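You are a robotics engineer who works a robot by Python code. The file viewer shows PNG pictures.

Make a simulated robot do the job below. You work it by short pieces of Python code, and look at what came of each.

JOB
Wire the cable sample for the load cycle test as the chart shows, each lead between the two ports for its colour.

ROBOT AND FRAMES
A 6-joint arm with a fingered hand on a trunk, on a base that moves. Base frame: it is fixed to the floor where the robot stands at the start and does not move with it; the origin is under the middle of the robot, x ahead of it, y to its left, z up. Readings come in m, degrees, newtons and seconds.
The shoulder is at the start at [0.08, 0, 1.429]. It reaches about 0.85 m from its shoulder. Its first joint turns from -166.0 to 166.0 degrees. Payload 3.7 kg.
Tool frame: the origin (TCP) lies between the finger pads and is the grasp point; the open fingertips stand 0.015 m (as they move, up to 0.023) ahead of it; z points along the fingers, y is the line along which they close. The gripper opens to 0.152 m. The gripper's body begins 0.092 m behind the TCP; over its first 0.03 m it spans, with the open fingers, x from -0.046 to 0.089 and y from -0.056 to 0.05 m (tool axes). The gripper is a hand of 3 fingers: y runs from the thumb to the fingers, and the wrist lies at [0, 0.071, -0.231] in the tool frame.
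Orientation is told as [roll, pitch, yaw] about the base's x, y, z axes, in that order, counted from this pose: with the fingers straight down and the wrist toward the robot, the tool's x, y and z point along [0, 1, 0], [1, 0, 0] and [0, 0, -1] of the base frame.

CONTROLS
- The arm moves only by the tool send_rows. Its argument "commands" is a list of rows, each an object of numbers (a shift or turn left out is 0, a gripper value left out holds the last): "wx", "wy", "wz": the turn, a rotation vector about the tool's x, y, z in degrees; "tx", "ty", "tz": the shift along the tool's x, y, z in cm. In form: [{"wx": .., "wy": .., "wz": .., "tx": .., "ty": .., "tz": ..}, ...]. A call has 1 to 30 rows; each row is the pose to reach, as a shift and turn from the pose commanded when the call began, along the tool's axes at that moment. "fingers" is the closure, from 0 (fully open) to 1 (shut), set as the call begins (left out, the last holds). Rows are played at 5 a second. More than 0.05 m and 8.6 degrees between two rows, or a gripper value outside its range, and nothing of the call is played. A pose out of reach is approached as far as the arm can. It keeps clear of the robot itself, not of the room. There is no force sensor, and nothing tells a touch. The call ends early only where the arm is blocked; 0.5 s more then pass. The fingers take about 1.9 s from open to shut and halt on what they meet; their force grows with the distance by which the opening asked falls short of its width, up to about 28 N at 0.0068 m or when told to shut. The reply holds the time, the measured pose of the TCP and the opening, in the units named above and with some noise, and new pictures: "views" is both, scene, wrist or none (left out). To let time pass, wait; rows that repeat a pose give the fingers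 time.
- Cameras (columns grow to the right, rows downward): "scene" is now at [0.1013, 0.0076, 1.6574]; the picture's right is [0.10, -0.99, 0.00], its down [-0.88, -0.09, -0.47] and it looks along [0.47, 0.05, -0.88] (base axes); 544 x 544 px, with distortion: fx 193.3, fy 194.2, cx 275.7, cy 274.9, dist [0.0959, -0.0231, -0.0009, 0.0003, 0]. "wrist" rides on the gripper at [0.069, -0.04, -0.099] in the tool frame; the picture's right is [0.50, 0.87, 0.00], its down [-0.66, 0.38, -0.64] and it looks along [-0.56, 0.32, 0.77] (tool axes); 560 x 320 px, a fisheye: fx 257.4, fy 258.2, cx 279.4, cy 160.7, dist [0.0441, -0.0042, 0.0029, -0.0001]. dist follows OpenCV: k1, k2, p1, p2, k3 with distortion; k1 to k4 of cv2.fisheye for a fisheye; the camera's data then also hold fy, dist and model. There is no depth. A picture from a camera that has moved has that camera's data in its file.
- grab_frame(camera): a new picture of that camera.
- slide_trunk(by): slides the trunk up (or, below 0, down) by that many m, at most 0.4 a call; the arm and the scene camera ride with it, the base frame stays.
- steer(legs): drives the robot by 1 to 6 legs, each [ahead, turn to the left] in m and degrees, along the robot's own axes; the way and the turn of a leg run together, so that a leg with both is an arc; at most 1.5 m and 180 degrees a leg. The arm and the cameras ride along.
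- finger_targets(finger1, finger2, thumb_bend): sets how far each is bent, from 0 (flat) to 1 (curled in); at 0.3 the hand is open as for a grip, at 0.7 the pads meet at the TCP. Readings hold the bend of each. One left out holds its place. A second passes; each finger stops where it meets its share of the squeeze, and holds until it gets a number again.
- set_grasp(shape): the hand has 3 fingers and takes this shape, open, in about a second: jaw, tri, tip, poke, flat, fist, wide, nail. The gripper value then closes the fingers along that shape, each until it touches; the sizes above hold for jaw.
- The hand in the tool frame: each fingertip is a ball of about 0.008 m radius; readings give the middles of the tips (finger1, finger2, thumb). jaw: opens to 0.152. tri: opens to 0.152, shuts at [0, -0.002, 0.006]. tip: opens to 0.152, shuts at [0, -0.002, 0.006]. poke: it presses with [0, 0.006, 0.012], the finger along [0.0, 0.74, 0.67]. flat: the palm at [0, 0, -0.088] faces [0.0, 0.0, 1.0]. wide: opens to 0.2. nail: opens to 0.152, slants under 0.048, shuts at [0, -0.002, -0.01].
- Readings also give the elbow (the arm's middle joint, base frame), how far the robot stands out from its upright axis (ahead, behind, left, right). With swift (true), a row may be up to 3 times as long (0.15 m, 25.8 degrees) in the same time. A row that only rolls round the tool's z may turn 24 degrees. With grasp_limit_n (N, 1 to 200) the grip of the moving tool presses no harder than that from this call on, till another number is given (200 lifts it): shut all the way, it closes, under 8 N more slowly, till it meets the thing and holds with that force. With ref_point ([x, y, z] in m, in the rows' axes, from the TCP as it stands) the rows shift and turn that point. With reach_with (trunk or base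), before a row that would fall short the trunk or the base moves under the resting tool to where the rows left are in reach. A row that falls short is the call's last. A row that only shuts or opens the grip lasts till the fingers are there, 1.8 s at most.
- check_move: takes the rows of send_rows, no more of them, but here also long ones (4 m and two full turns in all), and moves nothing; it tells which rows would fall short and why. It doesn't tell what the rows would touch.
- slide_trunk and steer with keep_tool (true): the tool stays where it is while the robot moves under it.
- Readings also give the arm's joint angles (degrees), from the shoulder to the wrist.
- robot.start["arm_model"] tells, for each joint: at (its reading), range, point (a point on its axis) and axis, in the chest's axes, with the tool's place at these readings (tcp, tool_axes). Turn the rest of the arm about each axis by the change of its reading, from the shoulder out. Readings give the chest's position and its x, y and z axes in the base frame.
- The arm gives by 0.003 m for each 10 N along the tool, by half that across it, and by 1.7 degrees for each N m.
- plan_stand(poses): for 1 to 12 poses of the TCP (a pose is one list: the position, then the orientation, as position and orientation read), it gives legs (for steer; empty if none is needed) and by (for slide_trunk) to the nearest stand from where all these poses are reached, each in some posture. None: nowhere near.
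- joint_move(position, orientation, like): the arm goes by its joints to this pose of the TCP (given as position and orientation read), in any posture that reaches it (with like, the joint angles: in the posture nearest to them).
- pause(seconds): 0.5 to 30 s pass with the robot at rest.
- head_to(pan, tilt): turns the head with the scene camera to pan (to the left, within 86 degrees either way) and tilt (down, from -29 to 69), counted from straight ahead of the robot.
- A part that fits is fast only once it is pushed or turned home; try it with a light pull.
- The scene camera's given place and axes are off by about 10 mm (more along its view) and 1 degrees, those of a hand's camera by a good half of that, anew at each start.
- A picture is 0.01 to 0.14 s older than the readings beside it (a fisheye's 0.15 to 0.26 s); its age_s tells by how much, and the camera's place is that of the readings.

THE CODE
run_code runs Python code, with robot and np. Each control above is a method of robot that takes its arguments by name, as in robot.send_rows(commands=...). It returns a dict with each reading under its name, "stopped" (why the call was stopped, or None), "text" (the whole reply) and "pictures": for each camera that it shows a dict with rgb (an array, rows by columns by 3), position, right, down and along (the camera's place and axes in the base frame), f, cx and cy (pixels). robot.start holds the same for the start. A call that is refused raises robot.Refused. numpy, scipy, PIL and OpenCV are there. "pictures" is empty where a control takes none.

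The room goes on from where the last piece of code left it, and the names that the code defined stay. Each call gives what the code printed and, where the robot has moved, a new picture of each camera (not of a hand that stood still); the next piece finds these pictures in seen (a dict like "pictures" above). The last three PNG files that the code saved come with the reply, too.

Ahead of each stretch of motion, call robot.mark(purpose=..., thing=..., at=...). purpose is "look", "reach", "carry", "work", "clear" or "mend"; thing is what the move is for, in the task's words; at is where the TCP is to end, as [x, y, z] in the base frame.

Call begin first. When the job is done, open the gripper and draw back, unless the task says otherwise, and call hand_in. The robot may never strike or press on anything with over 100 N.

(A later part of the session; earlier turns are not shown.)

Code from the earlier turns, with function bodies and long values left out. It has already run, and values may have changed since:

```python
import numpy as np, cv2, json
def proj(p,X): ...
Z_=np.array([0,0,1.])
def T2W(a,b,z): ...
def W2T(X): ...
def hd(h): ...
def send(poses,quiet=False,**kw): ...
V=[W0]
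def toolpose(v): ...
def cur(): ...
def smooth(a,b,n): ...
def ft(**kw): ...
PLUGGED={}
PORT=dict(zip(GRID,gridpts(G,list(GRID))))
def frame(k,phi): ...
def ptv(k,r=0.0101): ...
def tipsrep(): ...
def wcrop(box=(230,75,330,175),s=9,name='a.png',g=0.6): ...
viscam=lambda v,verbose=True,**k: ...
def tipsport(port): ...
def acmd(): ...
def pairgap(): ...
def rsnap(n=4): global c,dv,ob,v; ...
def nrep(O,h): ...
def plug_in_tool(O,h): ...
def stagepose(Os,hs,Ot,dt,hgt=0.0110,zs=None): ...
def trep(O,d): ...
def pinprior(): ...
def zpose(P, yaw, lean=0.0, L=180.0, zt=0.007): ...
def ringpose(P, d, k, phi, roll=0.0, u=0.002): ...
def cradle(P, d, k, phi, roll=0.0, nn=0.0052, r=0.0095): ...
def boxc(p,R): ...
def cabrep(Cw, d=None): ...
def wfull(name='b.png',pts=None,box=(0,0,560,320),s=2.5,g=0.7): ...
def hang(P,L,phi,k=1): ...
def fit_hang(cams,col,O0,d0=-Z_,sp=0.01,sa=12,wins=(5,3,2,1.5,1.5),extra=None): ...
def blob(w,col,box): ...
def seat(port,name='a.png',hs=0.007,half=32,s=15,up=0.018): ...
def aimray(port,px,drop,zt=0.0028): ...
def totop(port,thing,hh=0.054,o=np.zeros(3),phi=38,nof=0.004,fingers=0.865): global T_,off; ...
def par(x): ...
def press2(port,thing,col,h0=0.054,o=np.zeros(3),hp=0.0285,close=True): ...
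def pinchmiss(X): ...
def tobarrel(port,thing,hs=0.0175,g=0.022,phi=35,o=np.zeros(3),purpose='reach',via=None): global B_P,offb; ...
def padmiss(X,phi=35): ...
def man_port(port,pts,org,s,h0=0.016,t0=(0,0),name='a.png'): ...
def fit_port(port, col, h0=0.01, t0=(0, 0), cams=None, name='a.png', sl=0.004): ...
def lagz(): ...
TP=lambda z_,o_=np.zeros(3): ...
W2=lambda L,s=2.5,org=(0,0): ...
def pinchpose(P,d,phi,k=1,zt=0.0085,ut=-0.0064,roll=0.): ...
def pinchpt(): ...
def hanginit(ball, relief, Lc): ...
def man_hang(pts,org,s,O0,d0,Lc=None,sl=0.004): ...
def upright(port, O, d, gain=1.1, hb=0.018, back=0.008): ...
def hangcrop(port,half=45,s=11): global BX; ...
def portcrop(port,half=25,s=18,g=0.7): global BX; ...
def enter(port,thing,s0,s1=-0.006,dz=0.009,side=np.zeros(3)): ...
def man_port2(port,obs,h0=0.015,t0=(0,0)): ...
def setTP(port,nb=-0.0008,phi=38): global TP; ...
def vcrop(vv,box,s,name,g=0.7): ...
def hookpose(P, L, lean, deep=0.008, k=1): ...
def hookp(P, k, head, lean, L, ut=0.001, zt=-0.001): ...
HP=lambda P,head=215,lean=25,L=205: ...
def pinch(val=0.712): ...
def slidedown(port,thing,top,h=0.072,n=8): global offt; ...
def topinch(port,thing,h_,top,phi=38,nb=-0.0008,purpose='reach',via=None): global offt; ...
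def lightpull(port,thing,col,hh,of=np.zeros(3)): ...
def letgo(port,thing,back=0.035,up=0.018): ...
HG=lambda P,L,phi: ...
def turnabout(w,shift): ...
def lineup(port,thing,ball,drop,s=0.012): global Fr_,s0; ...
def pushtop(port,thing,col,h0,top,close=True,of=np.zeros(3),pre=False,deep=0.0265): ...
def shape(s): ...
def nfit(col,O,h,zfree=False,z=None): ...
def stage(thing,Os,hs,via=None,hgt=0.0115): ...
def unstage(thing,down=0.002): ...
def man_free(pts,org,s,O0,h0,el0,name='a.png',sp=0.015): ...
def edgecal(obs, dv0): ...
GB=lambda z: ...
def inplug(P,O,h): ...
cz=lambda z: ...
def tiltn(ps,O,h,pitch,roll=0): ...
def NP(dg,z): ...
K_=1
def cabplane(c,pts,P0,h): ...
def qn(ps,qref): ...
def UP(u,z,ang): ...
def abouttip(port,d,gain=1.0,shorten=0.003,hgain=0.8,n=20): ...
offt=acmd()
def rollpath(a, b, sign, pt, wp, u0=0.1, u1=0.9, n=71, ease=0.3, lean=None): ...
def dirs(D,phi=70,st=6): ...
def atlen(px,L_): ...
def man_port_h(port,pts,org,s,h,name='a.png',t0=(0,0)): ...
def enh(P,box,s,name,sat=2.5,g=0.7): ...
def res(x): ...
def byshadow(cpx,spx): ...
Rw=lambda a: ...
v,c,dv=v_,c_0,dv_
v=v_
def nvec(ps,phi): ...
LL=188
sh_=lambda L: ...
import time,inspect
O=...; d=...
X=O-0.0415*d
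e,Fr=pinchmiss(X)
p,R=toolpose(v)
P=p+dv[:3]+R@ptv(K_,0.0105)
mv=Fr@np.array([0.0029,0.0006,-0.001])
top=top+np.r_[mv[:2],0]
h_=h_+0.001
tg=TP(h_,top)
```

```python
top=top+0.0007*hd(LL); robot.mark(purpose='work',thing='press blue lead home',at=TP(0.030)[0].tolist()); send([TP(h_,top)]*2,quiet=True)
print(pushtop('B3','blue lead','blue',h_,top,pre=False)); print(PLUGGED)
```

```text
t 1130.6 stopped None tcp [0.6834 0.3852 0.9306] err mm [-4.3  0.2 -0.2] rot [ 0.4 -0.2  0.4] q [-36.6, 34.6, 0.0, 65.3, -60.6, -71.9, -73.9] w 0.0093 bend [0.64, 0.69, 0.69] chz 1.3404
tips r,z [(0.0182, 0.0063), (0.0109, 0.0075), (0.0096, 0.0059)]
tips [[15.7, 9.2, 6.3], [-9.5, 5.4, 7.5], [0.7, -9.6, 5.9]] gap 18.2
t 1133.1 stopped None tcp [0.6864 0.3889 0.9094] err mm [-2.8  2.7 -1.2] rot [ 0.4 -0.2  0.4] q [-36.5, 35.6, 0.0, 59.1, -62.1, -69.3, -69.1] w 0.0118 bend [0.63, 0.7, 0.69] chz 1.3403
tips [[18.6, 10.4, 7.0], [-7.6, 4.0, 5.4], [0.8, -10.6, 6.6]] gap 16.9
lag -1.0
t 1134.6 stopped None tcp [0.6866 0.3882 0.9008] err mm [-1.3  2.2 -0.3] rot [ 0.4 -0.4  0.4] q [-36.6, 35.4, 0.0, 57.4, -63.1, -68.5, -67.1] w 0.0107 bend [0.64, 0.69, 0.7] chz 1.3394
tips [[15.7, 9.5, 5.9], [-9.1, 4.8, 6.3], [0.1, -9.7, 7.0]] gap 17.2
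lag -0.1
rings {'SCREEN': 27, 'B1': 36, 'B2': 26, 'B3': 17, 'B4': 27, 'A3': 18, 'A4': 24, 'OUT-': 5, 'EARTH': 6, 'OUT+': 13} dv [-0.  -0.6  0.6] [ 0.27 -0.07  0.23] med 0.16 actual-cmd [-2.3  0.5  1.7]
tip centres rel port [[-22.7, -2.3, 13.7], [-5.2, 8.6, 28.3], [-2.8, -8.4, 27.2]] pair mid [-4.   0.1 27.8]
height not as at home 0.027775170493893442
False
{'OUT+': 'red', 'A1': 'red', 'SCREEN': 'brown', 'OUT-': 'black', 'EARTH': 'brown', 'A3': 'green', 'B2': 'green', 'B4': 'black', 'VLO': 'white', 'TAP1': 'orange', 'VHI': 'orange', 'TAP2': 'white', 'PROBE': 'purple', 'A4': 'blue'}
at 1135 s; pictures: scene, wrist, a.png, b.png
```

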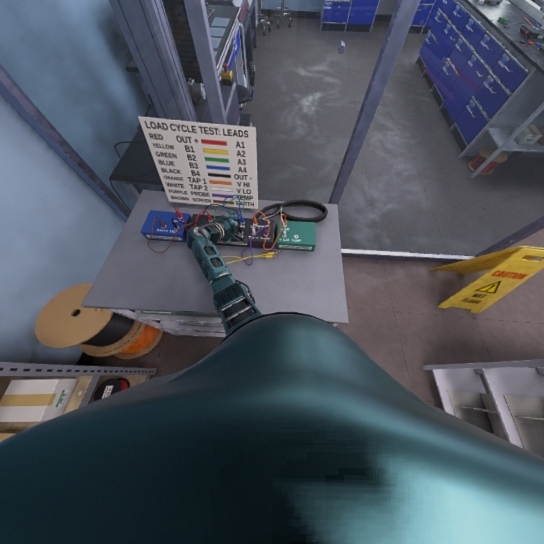

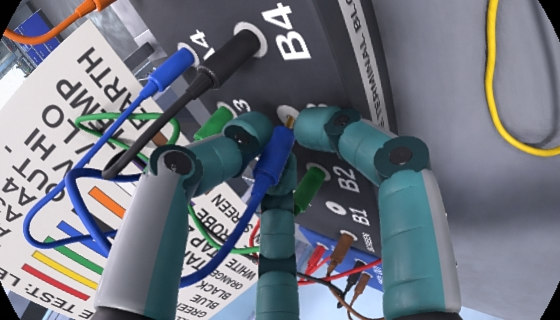

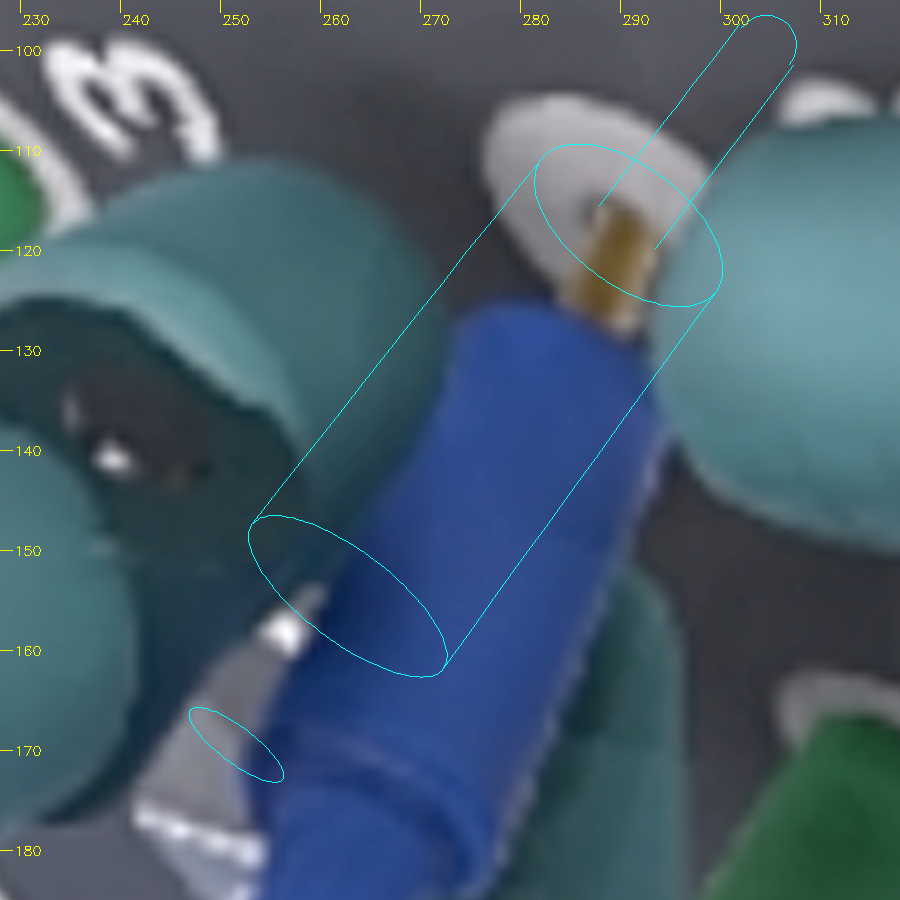

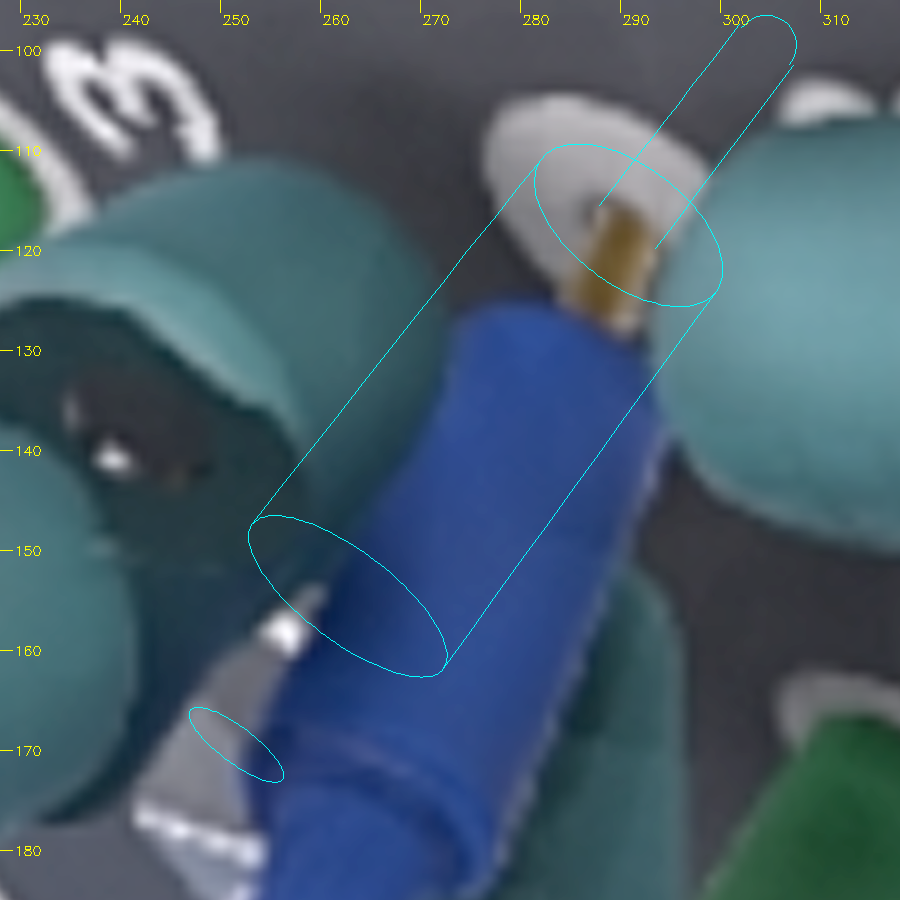

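```python
rsnap(5); wcrop((230,100,330,200),10,'a.png',0.6); wfull('b.png')
```

```text
rings {'SCREEN': 27, 'B1': 36, 'B2': 26, 'B3': 17, 'B4': 27, 'A3': 18, 'A4': 24, 'OUT-': 5, 'EARTH': 6, 'OUT+': 13} dv [-0.  -0.6  0.6] [ 0.27 -0.07  0.23] med 0.15 actual-cmd [-2.3  0.5  1.7]
at 1135 s; pictures: a.png, b.png
```

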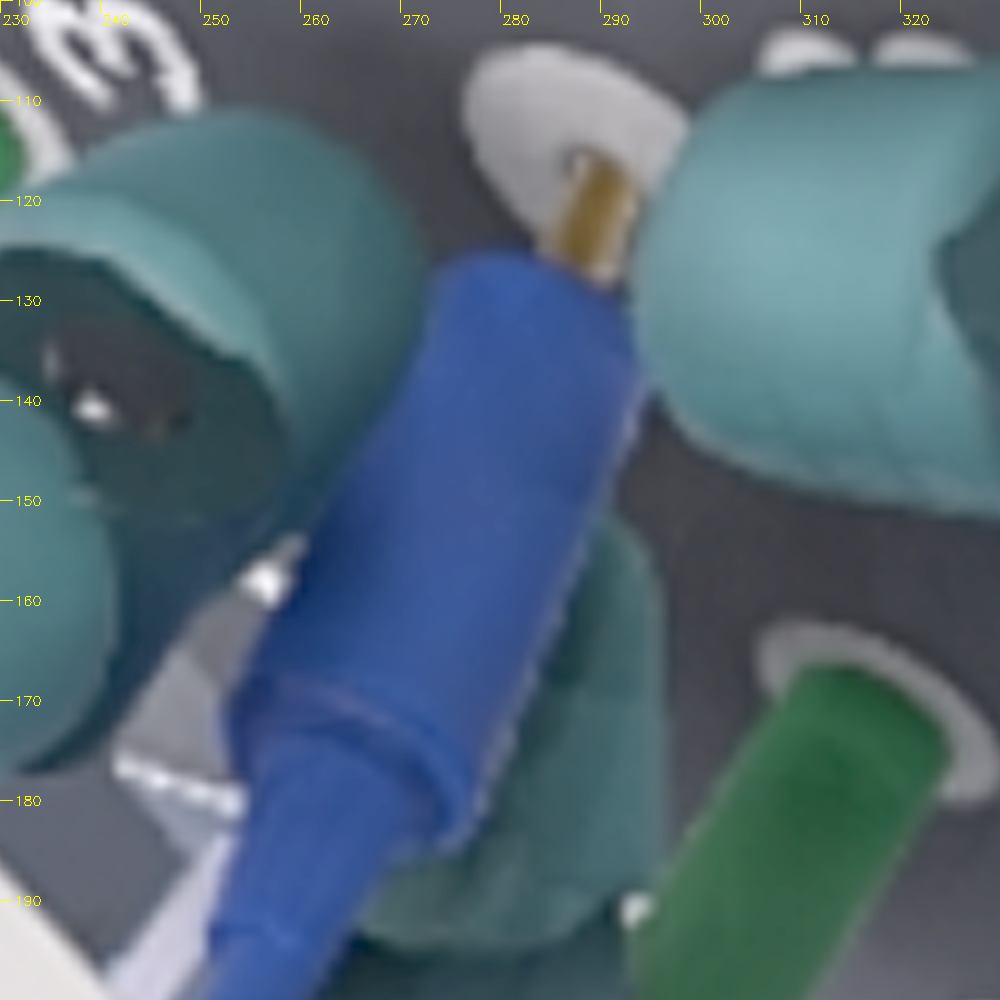

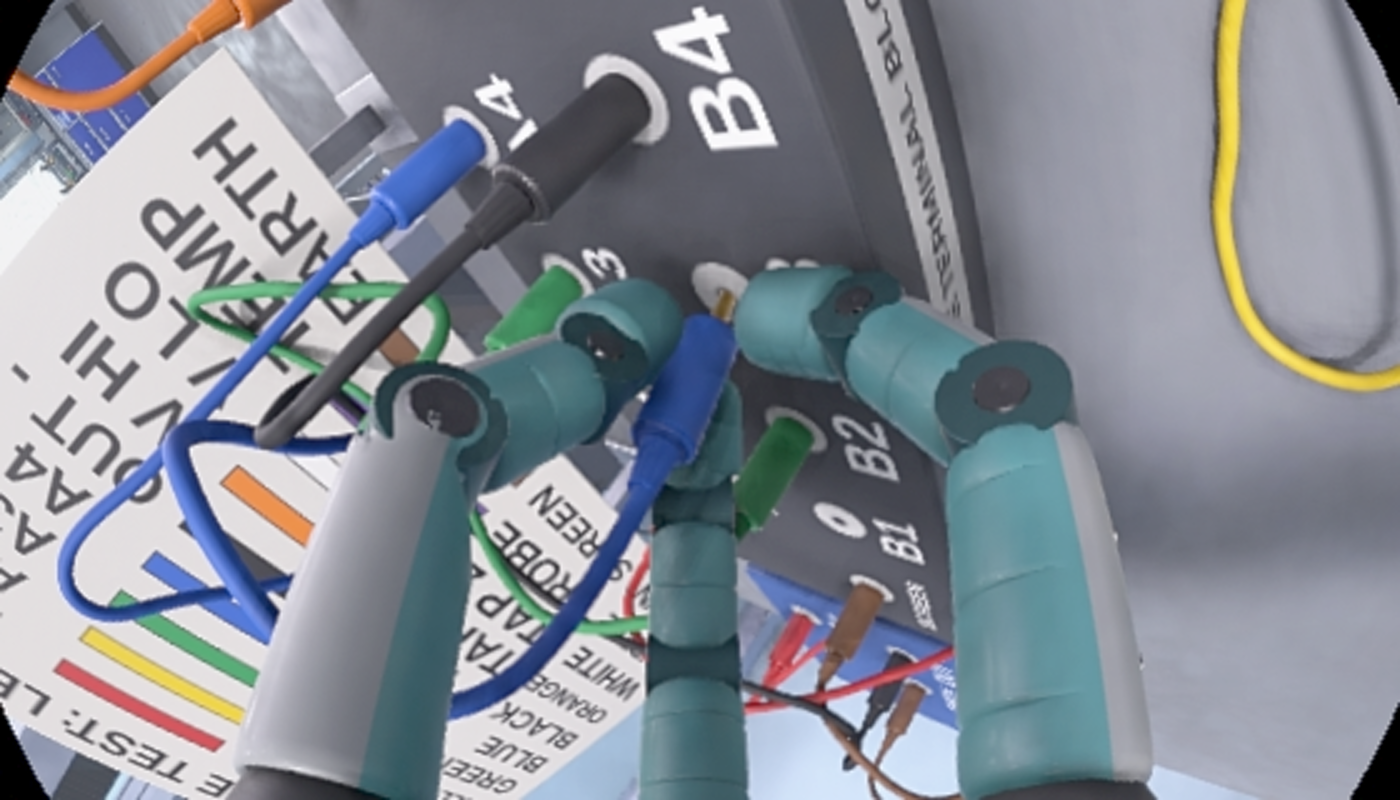

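```python
O,d=man_port('B3',{'side':[(330,490),(280,590),(245,670),(625,450),(560,605),(500,750)],'front':[(450,265),(500,250),(560,265),(615,300)],'back':[(228,715),(280,680),(350,690),(430,735),(470,800),(450,845)],'pin':[(555,225),(575,180),(615,262),(632,210)],'rel':[(212,945),(250,928),(295,945),(312,972)]},(230,100),10,h0=0.014,t0=(-18,0))
print(W2T(O-PORT['B3'])*1000,W2T(d)); tipsport('B3')
p,R=toolpose(v); t_=p+dv[:3]+np.array(v['r']['fingertips'])@R.T
for x in t_: e=x-O; print('along',round(-e@d*1000,1),'radial',round(np.linalg.norm(e-(e@d)*d)*1000,1))
```

```text
manfit [ 13.8 -15.2  -1.5  -1.1  -0.1] sd [0.4 0.5 0.6 0.3 0.1] rms 0.56
[-4.564 -0.942 13.36 ] [ 0.2618  0.0254 -0.9648]
tip centres rel port [[-22.7, -2.3, 13.7], [-5.2, 8.6, 28.3], [-2.8, -8.4, 27.2]] pair mid [-4.   0.1 27.8]
along 5.1 radial 17.4
along 14.4 radial 10.4
along 13.1 radial 8.9
at 1135 s; pictures: a.png
```

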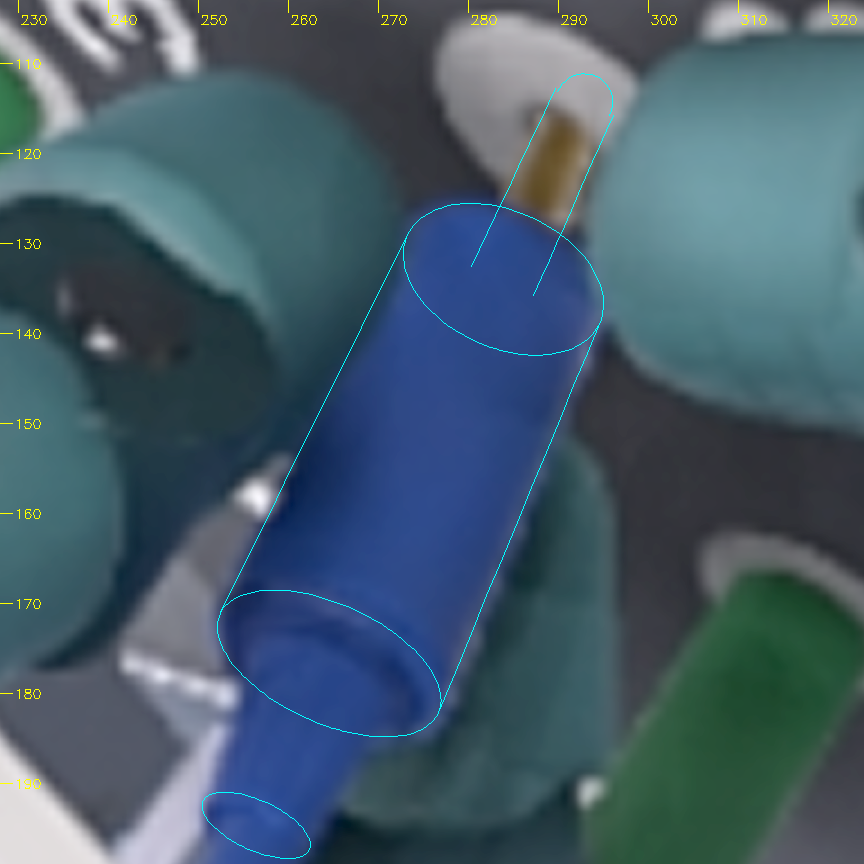

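```python
tg=TP(0.0565,np.zeros(3)); robot.mark(purpose='mend',thing='top of blue lead',at=tg[0].tolist())
a0=TP(0.0275,np.zeros(3)); send([cur(),a0,a0,a0]+smooth(a0,tg,7)+[tg]*2,fingers=0.865); rsnap(5); pinchmiss(PORT['B3']+0.055*Z_); wcrop((240,70,340,170),10,'a.png'); wfull('b.png')
```

```text
t 1137.3 stopped None tcp [0.6862 0.3877 0.9305] err mm [-3.7  1.5 -0.6] rot [ 0.4 -0.2  0.4] q [-36.5, 35.4, 0.0, 63.9, -60.8, -71.6, -73.4] w 0.0212 bend [0.64, 0.64, 0.64] chz 1.3397
rings {'SCREEN': 27, 'B1': 36, 'B3': 29, 'B4': 16, 'A1': 20, 'A2': 16, 'A3': 27, 'A4': 26, 'OUT-': 11, 'EARTH': 18, 'OUT+': 24} dv [-0.9 -0.9  0.9] [ 0.23 -0.1   0.2 ] med 0.14 actual-cmd [-4.1  0.5  0.9]
point from the pads (side,n,down) mm [ 0.9 -0.5 -0.1] px of pads [266.9 152.1] px of point [265.3 151. ]
at 1137 s; pictures: scene, wrist, a.png, b.png
```

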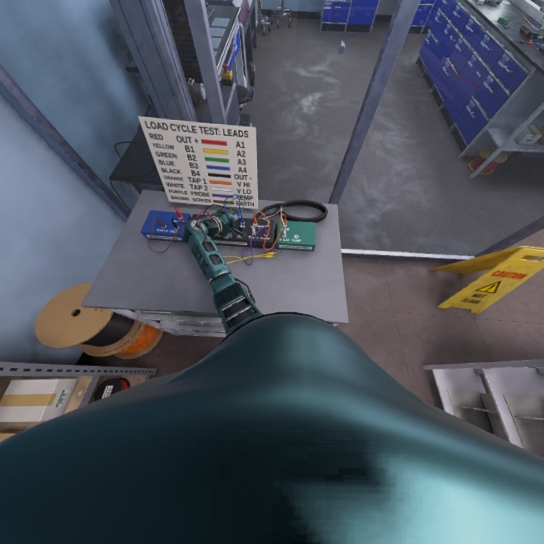

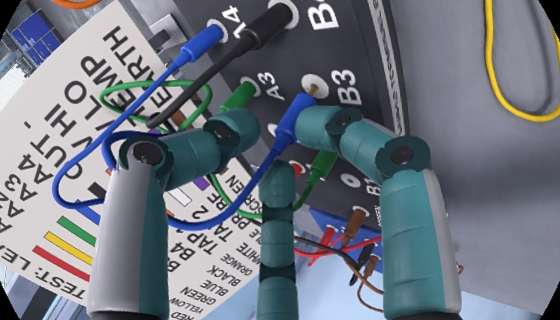

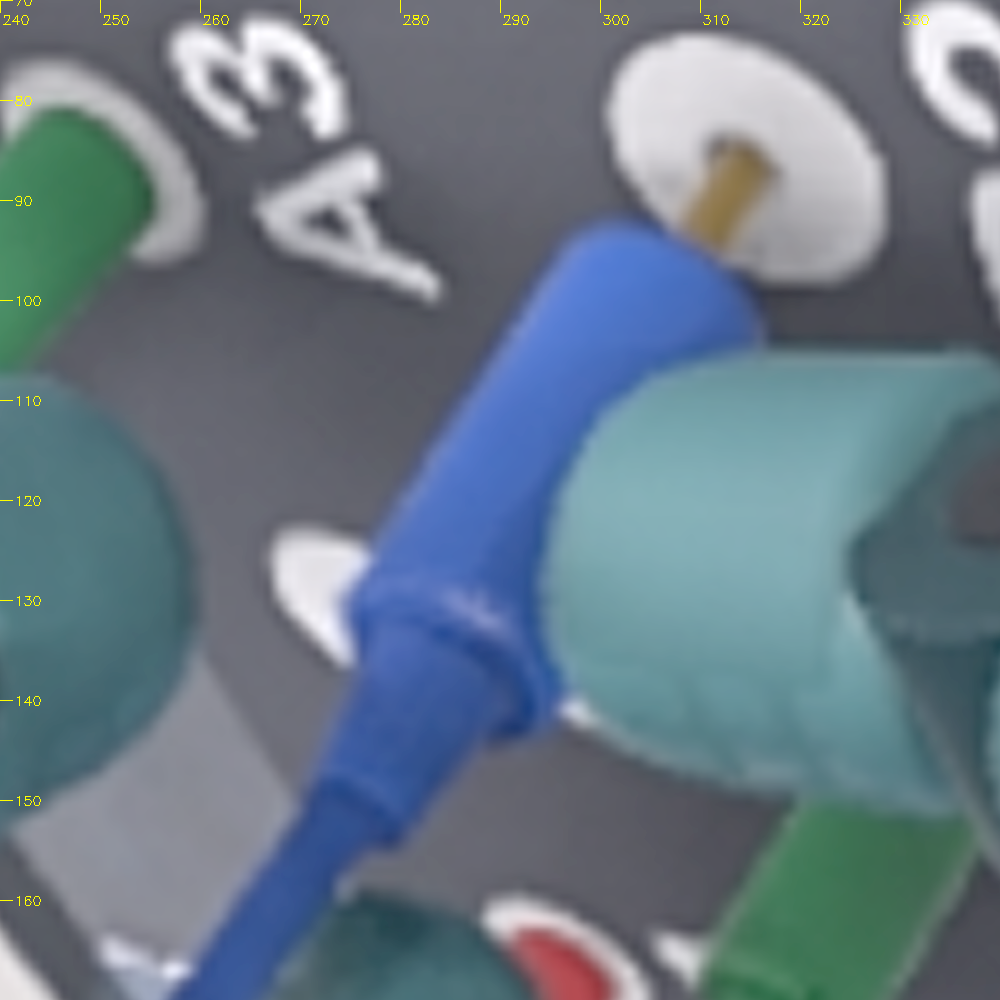

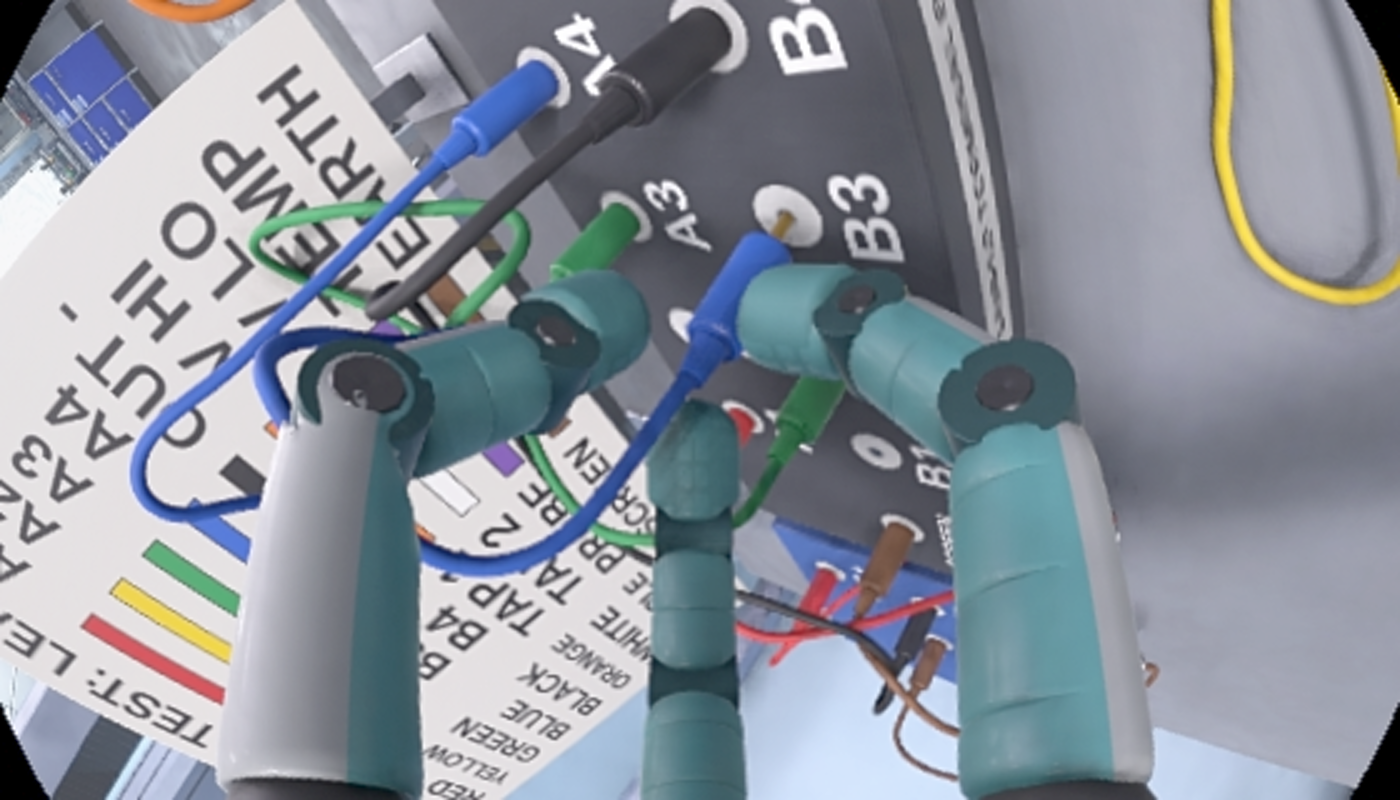

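```python
O,d=man_port('B3',{'side':[(535,272),(450,410),(375,545)],'front':[(575,232),(615,221),(665,232),(730,275),(760,320)],'back':[(345,600),(385,578),(440,585),(510,630),(550,700)],'pin':[(688,205),(712,165),(735,235),(758,198)],'rel':[(305,800),(335,782),(375,800),(398,835)]},(240,70),10,h0=0.0135,t0=(-3,3))
print(W2T(O-PORT['B3'])*1000,W2T(d)); X=O-0.0415*d; print('cable just over the relief',W2T(X-PORT['B3'])*1000); e,Fr=pinchmiss(X)
t0=time.time()
for i in range(max(0,len(V)-420),len(V)):
    w=V[i]
    if 'r' not in w or 'fingertips' not in w['r']: continue
    t_=np.array(w['r']['fingertips']); gp=np.linalg.norm(t_[1]-t_[2])
    if not 0.014<gp<0.026: continue
    p,R=toolpose(w); m=p+R@t_[1:].mean(0)
    k=min(PORT,key=lambda k:np.linalg.norm(m-PORT[k]-0.036*Z_))
    if np.linalg.norm(m-PORT[k]-0.036*Z_)>0.016: continue
    cc,dd,oo=viscam(w); e=(m+dd[:3]-PORT[k]); Fq=R@frame(1,38); print(i,k,'gap',round(gp*1000,1),'side,n,down',(e@Fq*1000).round(1),'h',round(e[2]*1000,1),'r',np.hypot(t_[1:,0],t_[1:,1]).round(4))
print(time.time()-t0)
```

```text
': 33, 'B4': 36, 'TAP2': 19, 'A2': 23, 'A3': 36, 'A4': 36} dv [ 3.2 -3.2 -1.4] [0.3  0.14 0.29] med 0.15 actual-cmd [ 0.1 -2.3 -1. ]
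166 A3 gap 17.5 side,n,down [  0.2   1.2 -47. ] h 45.8 r [0.009  0.0113]
rings {'SCREEN': 18, 'B1': 8, 'B3': 17, 'B4': 36, 'A1': 24, 'A3': 18, 'A4': 36, 'OUT-': 4, 'OUT+': 12} dv [ 0.9 -2.  -0.8] [0.3  0.04 0.25] med 0.18 actual-cmd [-3.  -1.1 -0.3]
177 A3 gap 24.5 side,n,down [  0.7   3.  -46.3] h 45.4 r [0.0172 0.0112]
rings {'SCREEN': 28, 'B1': 36, 'B2': 17, 'B4': 36, 'A1': 24, 'A2': 19, 'A3': 8, 'A4': 36, 'OUT-': 4, 'OUT+': 11} dv [ 0.9 -2.  -0.8] [0.27 0.07 0.24] med 0.18 actual-cmd [-3.  -1.1 -0.3]
178 A3 gap 24.5 side,n,down [  0.7   3.  -46.3] h 45.4 r [0.0172 0.0112]
rings {'SCREEN': 27, 'B1': 31, 'B2': 9, 'B4': 34, 'A1': 15, 'A2': 14, 'A3': 12, 'A4': 20, 'OUT+': 14} dv [ 0.4 -2.   0. ] [0.26 0.05 0.23] med 0.21 actual-cmd [-2.  -0.3 -0.5]
179 A3 gap 16.0 side,n,down [  3.4   5.5 -28.9] h 28.3 r [0.0102 0.008 ]
rings {'SCREEN': 15, 'B1': 10, 'B3': 25, 'B4': 36, 'A1': 25, 'A2': 12, 'A3': 23, 'A4': 32, 'OUT-': 4, 'OUT+': 21} dv [ 0.5 -2.3 -0.3] [0.24 0.01 0.18] med 0.2 actual-cmd [ 0.4  0.2 19.6]
204 A3 gap 17.3 side,n,down [ -0.1  -2.1 -46.9] h 47.0 r [0.0112 0.0084]
rings {'SCREEN': 17, 'B1': 14, 'B3': 26, 'B4': 35, 'A1': 26, 'A2': 10, 'A3': 21, 'A4': 36, 'OUT-': 8, 'OUT+': 20} dv [ 1.2 -1.4  1.3] [ 0.29 -0.03  0.3 ] med 0.18 actual-cmd [-2.1 -1.3  4.7]
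205 A3 gap 16.5 side,n,down [  1.2   2.3 -49. ] h 49.0 r [0.0101 0.0092]
rings {'SCREEN': 16, 'B1': 13, 'B3': 20, 'B4': 35, 'A1': 26, 'A2': 17, 'A3': 19, 'A4': 36, 'OUT-': 5, 'EARTH': 9, 'OUT+': 16} dv [ 1.  -1.3  0.6] [0.19 0.02 0.2 ] med 0.19 actual-cmd [-1.4 -1.9  1.7]
209 A3 gap 19.2 side,n,down [  0.9   4.2 -35.1] h 35.2 r [0.0117 0.0103]
rings {'SCREEN': 15, 'B1': 17, 'B3': 14, 'B4': 33, 'A1': 26, 'A2': 26, 'A3': 16, 'A4': 35, 'EARTH': 5, 'OUT+': 17} dv [ 1.4 -0.4 -0.7] [ 0.3  -0.04  0.23] med 0.22 actual-cmd [0.6 0.5 9.6]
213 A3 gap 17.1 side,n,down [  0.9  -2.1 -37. ] h 37.1 r [0.0102 0.0095]
rings {'SCREEN': 16, 'B1': 17, 'B3': 16, 'B4': 36, 'A1': 26, 'A2': 24, 'A3': 18, 'A4': 36, 'EARTH': 9, 'OUT+': 19} dv [ 1.3 -1.1  0.2] [ 0.24 -0.05  0.18] med 0.21 actual-cmd [-1.8  0.2 -0. ]
214 A3 gap 15.5 side,n,down [  0.1   0.2 -40. ] h 40.0 r [0.009 0.009]
rings {'SCREEN': 16, 'B1': 17, 'B3': 17, 'B4': 36, 'A1': 26, 'A2': 24, 'A3': 18, 'A4': 36, 'EARTH': 9, 'OUT+': 19} dv [ 1.4 -1.1  0.2] [ 0.25 -0.04  0.18] med 0.2 actual-cmd [-1.8  0.2 -0.1]
215 A3 gap 15.5 side,n,down [  0.1   0.2 -40. ] h 40.0 r [0.009 0.009]
rings {'SCREEN': 27, 'B1': 26, 'B2': 17, 'B3': 36, 'A2': 36, 'A3': 27, 'OUT-': 16, 'EARTH': 6} dv [-1.2 -1.6  1.3] [0.32 0.02 0.21] med 0.17 actual-cmd [-2.5 -0.6  9.9]
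231 B2 gap 19.2 side,n,down [ -0.8   4.2 -38.5] h 38.4 r [0.0116 0.0102]
rings {'SCREEN': 27, 'B1': 25, 'B2': 17, 'B3': 36, 'A2': 36, 'A3': 26, 'OUT-': 14, 'EARTH': 9} dv [-1.2 -2.5  0.7] [0.28 0.06 0.28] med 0.17 actual-cmd [-3.7 -1.8 -1.3]
232 B2 gap 18.9 side,n,down [  0.3   5.  -39.9] h 39.9 r [0.0108 0.0105]
rings {'SCREEN': 28, 'B1': 26, 'B2': 27, 'B3': 23, 'B4': 17, 'TAP2': 22, 'A4': 36, 'TAP1': 20} dv [ 0.4 -2.1  1.8] [ 0.19 -0.05  0.28] med 0.12 actual-cmd [-2.1 -1.7 12.3]
245 B4 gap 17.9 side,n,down [  0.    2.5 -40.4] h 40.4 r [0.0116 0.009 ]
rings {'SCREEN': 27, 'B1': 26, 'B2': 27, 'B3': 25, 'B4': 16, 'TAP2': 24, 'A4': 36, 'TAP1': 21, 'OUT-': 4} dv [ 1.  -2.1 -1. ] [ 0.24 -0.01  0.23] med 0.14 actual-cmd [-1.5 -1.3 13.2]
246 B4 gap 17.9 side,n,down [ -0.1   2.7 -38.3] h 38.3 r [0.0116 0.009 ]
rings {'SCREEN': 27, 'B1': 26, 'B2': 27, 'B3': 25, 'B4': 16, 'TAP2': 24, 'A4': 36, 'TAP1': 21} dv [ 0.4 -1.3  1.2] [0.2  0.07 0.2 ] med 0.13 actual-cmd [-1.2 -1.  14.9]
247 B4 gap 17.9 side,n,down [ -0.2   2.6 -38.1] h 38.0 r [0.0116 0.009 ]
rings {'SCREEN': 28, 'B1': 26, 'B2': 26, 'B3': 23, 'B4': 18, 'TAP2': 22, 'A4': 36, 'TAP1': 21} dv [ 0.3 -1.6  0.4] [0.29 0.01 0.26] med 0.13 actual-cmd [-3.4 -1.2  0.1]
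248 B4 gap 18.0 side,n,down [ -1.2   3.  -39. ] h 39.0 r [0.012  0.0087]
rings {'B2': 22, 'B3': 34, 'B4': 26, 'TAP2': 36, 'PROBE': 36, 'VLO': 16, 'TEMP': 36, 'A3': 18, 'A4': 36, 'TAP1': 33, 'VHI': 36} dv [ 2.8 -0.7  0. ] [ 0.27 -0.02  0.09] med 0.17 actual-cmd [-0.4 -1.3 12.9]
266 VLO gap 16.3 side,n,down [  0.6   5.4 -37.3] h 37.2 r [0.0103 0.0083]
rings {'B2': 19, 'B3': 34, 'B4': 27, 'TAP2': 36, 'PROBE': 36, 'VLO': 17, 'TEMP': 34, 'A3': 22, 'A4': 35, 'TAP1': 33, 'VHI': 36} dv [ 1.4 -0.7  0.5] [ 0.27 -0.05  0.24] med 0.16 actual-cmd [-2.9 -1.1  2.2]
267 VLO gap 16.3 side,n,down [  0.    6.7 -39.8] h 39.8 r [0.0103 0.0083]
rings {'TAP2': 21, 'PROBE': 23, 'A1': 19, 'A2': 35, 'A3': 28, 'A4': 36, 'TAP1': 16} dv [ 1.2 -1.1  0.3] [ 0.26 -0.01  0.18] med 0.19 actual-cmd [-2.7  0.4 10.9]
290 TAP1 gap 18.6 side,n,down [ -0.7   4.9 -36.8] h 36.6 r [0.0105 0.0106]
rings {'TAP2': 30, 'PROBE': 23, 'A1': 18, 'A2': 33, 'A3': 27, 'A4': 36, 'TAP1': 17} dv [ 0.3 -0.3 -0.5] [ 0.19 -0.1   0.18] med 0.18 actual-cmd [-3.7 -0.6  1.5]
291 TAP1 gap 17.5 side,n,down [ -0.5   5.9 -39.8] h 39.8 r [0.0105 0.0089]
rings {'B3': 19, 'B4': 25, 'VLO': 27, 'TEMP': 12, 'VHI': 15} dv [ 5.3 -4.5  1.3] [ 0.22 -0.    0.17] med 0.17 actual-cmd [-0.  -7.4  6.8]
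316 VHI gap 19.4 side,n,down [ -0.1  10.  -32.1] h 32.0 r [0.0129 0.0099]
rings {'B3': 7, 'B4': 14, 'PROBE': 13, 'VLO': 3, 'TEMP': 24, 'VHI': 17} dv [ 3.  -3.3  0.5] [0.08 0.11 0.26] med 0.13 actual-cmd [ 0.3 -2.9  9.6]
318 VHI gap 18.0 side,n,down [ -1.5   3.1 -39.3] h 39.3 r [0.012  0.0089]
rings {'B3': 9, 'B4': 9, 'PROBE': 13, 'TEMP': 25, 'VHI': 17} dv [ 2.9 -2.1 -0. ] [0.06 0.05 0.2 ] med 0.2 actual-cmd [ 0.4 -2.9  0.2]
319 VHI gap 18.0 side,n,down [ -1.7   3.3 -40.6] h 40.6 r [0.012  0.0089]
rings {'B3': 11, 'B4': 12, 'TAP2': 17, 'PROBE': 36, 'A1': 10, 'A2': 36, 'A3': 6, 'A4': 23, 'VHI': 11} dv [ 0.  -0.5  2.2] [ 0.18 -0.13  0.03] med 0.13 actual-cmd [-5.2  1.4 13.3]
343 TAP2 gap 16.5 side,n,down [ -0.1   7.5 -38.1] h 37.9 r [0.0102 0.0087]
rings {'B4': 5, 'TAP2': 18, 'PROBE': 36, 'A1': 8, 'A2': 36, 'A3': 10, 'A4': 32, 'VHI': 7} dv [0.9 0.6 1.5] [ 0.22 -0.09  0.09] med 0.14 actual-cmd [-3.1  0.8  5.4]
345 TAP2 gap 17.3 side,n,down [ -0.    1.1 -40.7] h 40.7 r [0.0108 0.0091]
rings {'B4': 4, 'TAP2': 18, 'PROBE': 36, 'A1': 9, 'A2': 36, 'A3': 11, 'A4': 31, 'VHI': 5} dv [-0.   1.1 -0.5] [ 0.2  -0.07  0.16] med 0.12 actual-cmd [-2.9  0.8  0.4]
346 TAP2 gap 17.3 side,n,down [  0.1   1.1 -41.4] h 41.4 r [0.0108 0.0091]
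rings {'B2': 12, 'B3': 31, 'B4': 28, 'TAP2': 20, 'PROBE': 15, 'A1': 15, 'A2': 16, 'A3': 27, 'VHI': 12} dv [ 0.3 -0.4  0.1] [ 0.24 -0.11  0.28] med 0.14 actual-cmd [-0.9 -1.2 11.2]
361 PROBE gap 18.8 side,n,down [ -0.5   1.8 -37. ] h 37.0 r [0.0126 0.0092]
rings {'B2': 11, 'B3': 30, 'B4': 28, 'TAP2': 19, 'PROBE': 16, 'A1': 16, 'A2': 20, 'A3': 25, 'VHI': 12} dv [ 1.  -0.1 -0.6] [ 0.32 -0.12  0.21] med 0.16 actual-cmd [-2.8 -1.1  0.7]
362 PROBE gap 17.8 side,n,down [ -0.1   2.9 -38.9] h 38.9 r [0.0112 0.0092]
rings {'B1': 7, 'B4': 3, 'TAP2': 18, 'A1': 18, 'A2': 27, 'A3': 15, 'A4': 15, 'TAP1': 12, 'OUT+': 11} dv [ 0.3 -2.1 -0.2] [ 0.29 -0.16  0.23] med 0.17 actual-cmd [-0.5  1.5 11.4]
399 A4 gap 18.3 side,n,down [  0.7   1.1 -37.7] h 37.6 r [0.0105 0.0107]
rings {'SCREEN': 7, 'B1': 7, 'B4': 4, 'TAP2': 18, 'A1': 15, 'A2': 25, 'A3': 14, 'A4': 16, 'TAP1': 12, 'OUT+': 13} dv [ 1.1 -1.6  0.1] [ 0.23 -0.13  0.21] med 0.15 actual-cmd [-2.7  0.6 -0.8]
400 A4 gap 16.9 side,n,down [  0.7   1.6 -38.6] h 38.6 r [0.0099 0.0103]
rings {'SCREEN': 27, 'B1': 36, 'B2': 26, 'B3': 17, 'B4': 27, 'A3': 18, 'A4': 24, 'OUT-': 5, 'EARTH': 6, 'OUT+': 13} dv [-0.  -0.6  0.6] [ 0.27 -0.07  0.23] med 0.16 actual-cmd [-2.3  0.5  1.7]
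414 B3 gap 17.2 side,n,down [ -0.8   3.7 -27.8] h 27.8 r [0.0103 0.0097]
rings {'SCREEN': 27, 'B1': 36, 'B2': 26, 'B3': 17, 'B4': 27, 'A3': 18, 'A4': 24, 'OUT-': 5, 'EARTH': 6, 'OUT+': 13} dv [-0.  -0.6  0.6] [ 0.27 -0.07  0.23] med 0.15 actual-cmd [-2.3  0.5  1.7]
415 B3 gap 17.2 side,n,down [ -0.8   3.7 -27.8] h 27.8 r [0.0103 0.0097]
4.570677042007446
at 1137 s; pictures: a.png
```

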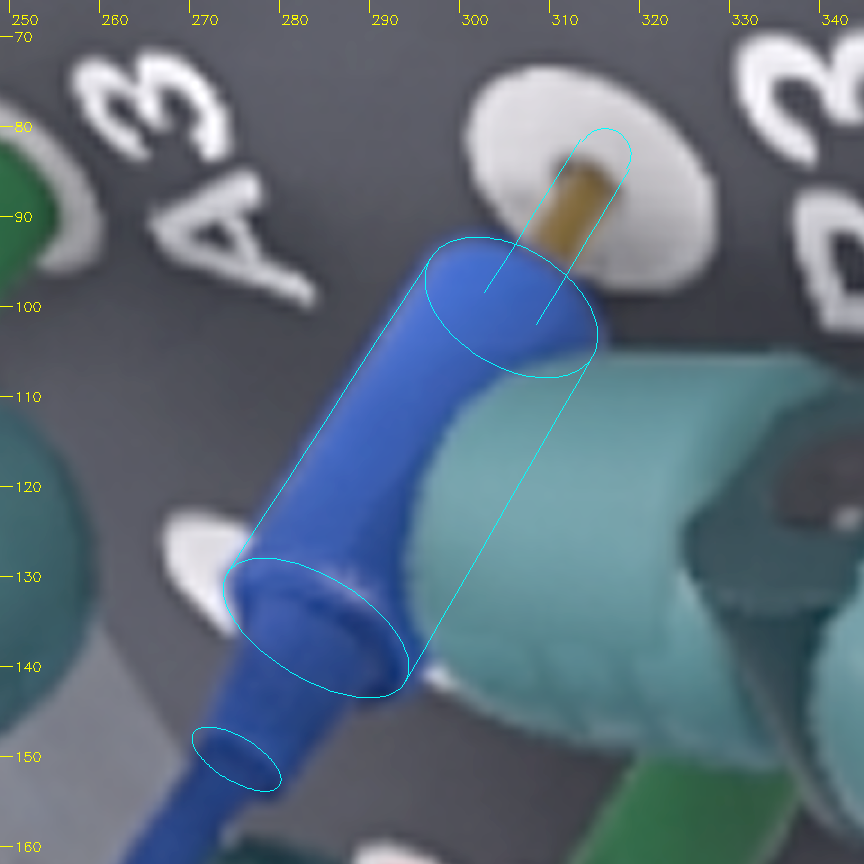

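```python
print(W2T(O-PORT['B3'])*1000,W2T(d)); print('cable just over the relief',W2T(X-PORT['B3'])*1000); e,Fr=pinchmiss(X); print(W2T(dv[:3])*1000,W2T(offt)*1000)
```

```text
[-1.6046 -0.1628 14.0421] [ 0.0665 -0.0432 -0.9968]
cable just over the relief [-4.3659  1.6315 55.4113]
point from the pads (side,n,down) mm [-1.4  3.5 -0.5] px of pads [266.9 152.1] px of point [272.3 155.2]
[-0.9472 -0.9354  0.9102] [-4.2402 -0.2245  2.5   ]
at 1137 s; pictures: none, as the robot has not moved
```

```python
mv=Fr@np.array([-0.0014,0.0058,0.0]); top=np.r_[mv[:2],0]; h_=0.0565; tg=TP(h_,top); robot.mark(purpose='mend',thing='top of blue lead',at=tg[0].tolist())
send(smooth(cur(),tg,2)+[tg]*3); rsnap(5); print(W2T(top)*1000); pinchmiss(X); wcrop((240,70,340,170),10,'a.png')
```

```text
t 1138.5 stopped None tcp [0.6791 0.388  0.9305] err mm [-4.9  1.3 -0.6] rot [ 0.3 -0.1  0.3] q [-37.1, 34.5, 0.0, 65.7, -60.7, -72.4, -73.9] w 0.0208 bend [0.65, 0.64, 0.64] chz 1.3397
rings {'SCREEN': 27, 'B1': 36, 'B3': 30, 'B4': 17, 'A1': 20, 'A2': 8, 'A3': 27, 'A4': 26, 'OUT-': 10, 'EARTH': 23, 'OUT+': 24} dv [ 0.4 -0.3  0.1] [ 0.33 -0.18  0.21] med 0.14 actual-cmd [-4.3  0.7  1. ]
[-5.9435  0.5239  0.    ]
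point from the pads (side,n,down) mm [ 0.2 -2.4 -0.4] px of pads [266.9 152.1] px of point [263.3 152. ]
at 1139 s; pictures: scene, wrist, a.png
```

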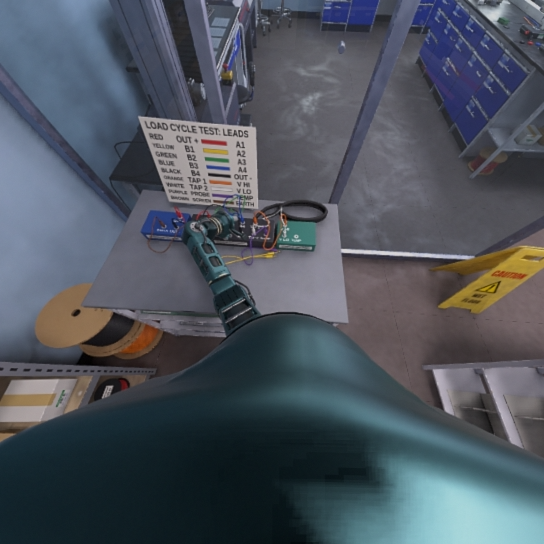

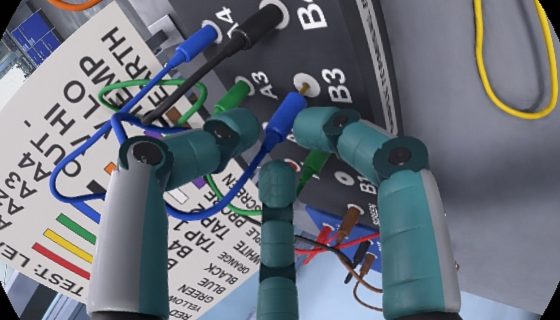

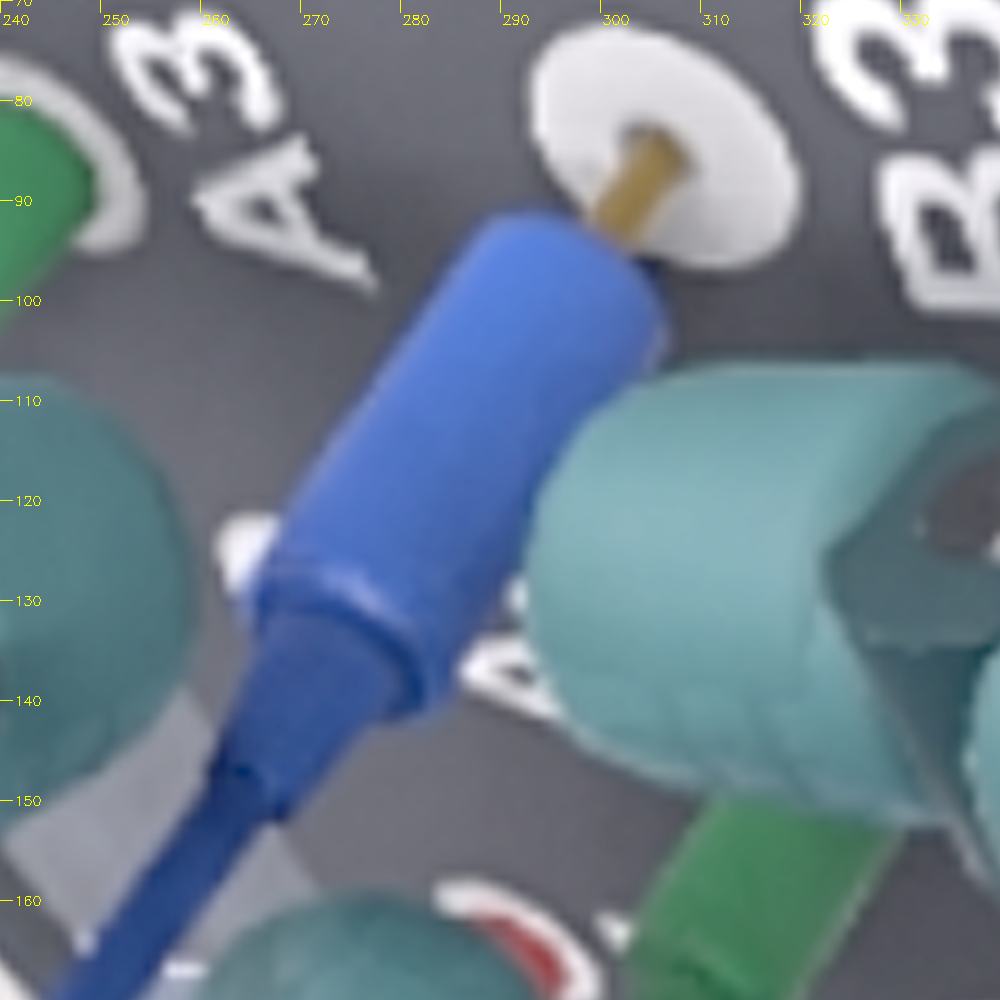

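```python
top=top+0.0006*hd(LL); robot.mark(purpose='work',thing='press blue lead home',at=TP(0.030)[0].tolist()); send([TP(h_,top)]*2,quiet=True)
ft(finger2=0.705,thumb_bend=0.705); tipsrep()
if pairgap()>0.0155:
    offt[:2]=T2W(-0.0040,0.0006,0)[:2]; of=-0.0*hd(LL)
    send([TP(h_,0.66*top),TP(h_,0.33*top),TP(h_-0.001,of),TP(h_-0.001,of),TP(h_-0.001,of)]); tipsrep()
rsnap(5); tipsport('B3'); wcrop((240,70,340,170),10,'a.png')
```

```text
t 1140.2 stopped None tcp [0.6792 0.388  0.9308] err mm [-4.2  1.3 -0.3] rot [ 0.4 -0.1  0.2] q [-37.1, 34.5, 0.0, 65.7, -60.7, -72.4, -73.9] w 0.0094 bend [0.65, 0.68, 0.7] chz 1.3397
tips r,z [(0.0179, 0.0056), (0.0099, 0.0071), (0.009, 0.0062)]
tips [[15.7, 8.5, 5.6], [-8.7, 4.8, 7.1], [-0.1, -9.0, 6.2]] gap 16.3
t 1141.3 stopped None tcp [0.6843 0.3868 0.9289] err mm [-5.4  1.4 -1.2] rot [ 0.4 -0.1  0.2] q [-36.5, 35.1, 0.0, 64.3, -60.7, -71.6, -73.5] w 0.0093 bend [0.65, 0.68, 0.7] chz 1.3397
tips [[15.7, 8.5, 5.6], [-8.7, 4.8, 7.1], [-0.1, -9.0, 6.2]] gap 16.3
rings {'SCREEN': 27, 'B1': 36, 'B3': 30, 'B4': 18, 'A1': 15, 'A3': 27, 'A4': 26, 'OUT-': 9, 'EARTH': 15, 'OUT+': 24} dv [-0.8 -1.4  1.1] [ 0.26 -0.08  0.22] med 0.14 actual-cmd [-5.3  0.5  1.7]
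tip centres rel port [[-23.7, -3.7, 43.3], [-6.2, 7.8, 56.4], [-4.8, -8.4, 56.7]] pair mid [-5.5 -0.3 56.6]
at 1141 s; pictures: scene, wrist, a.png
```

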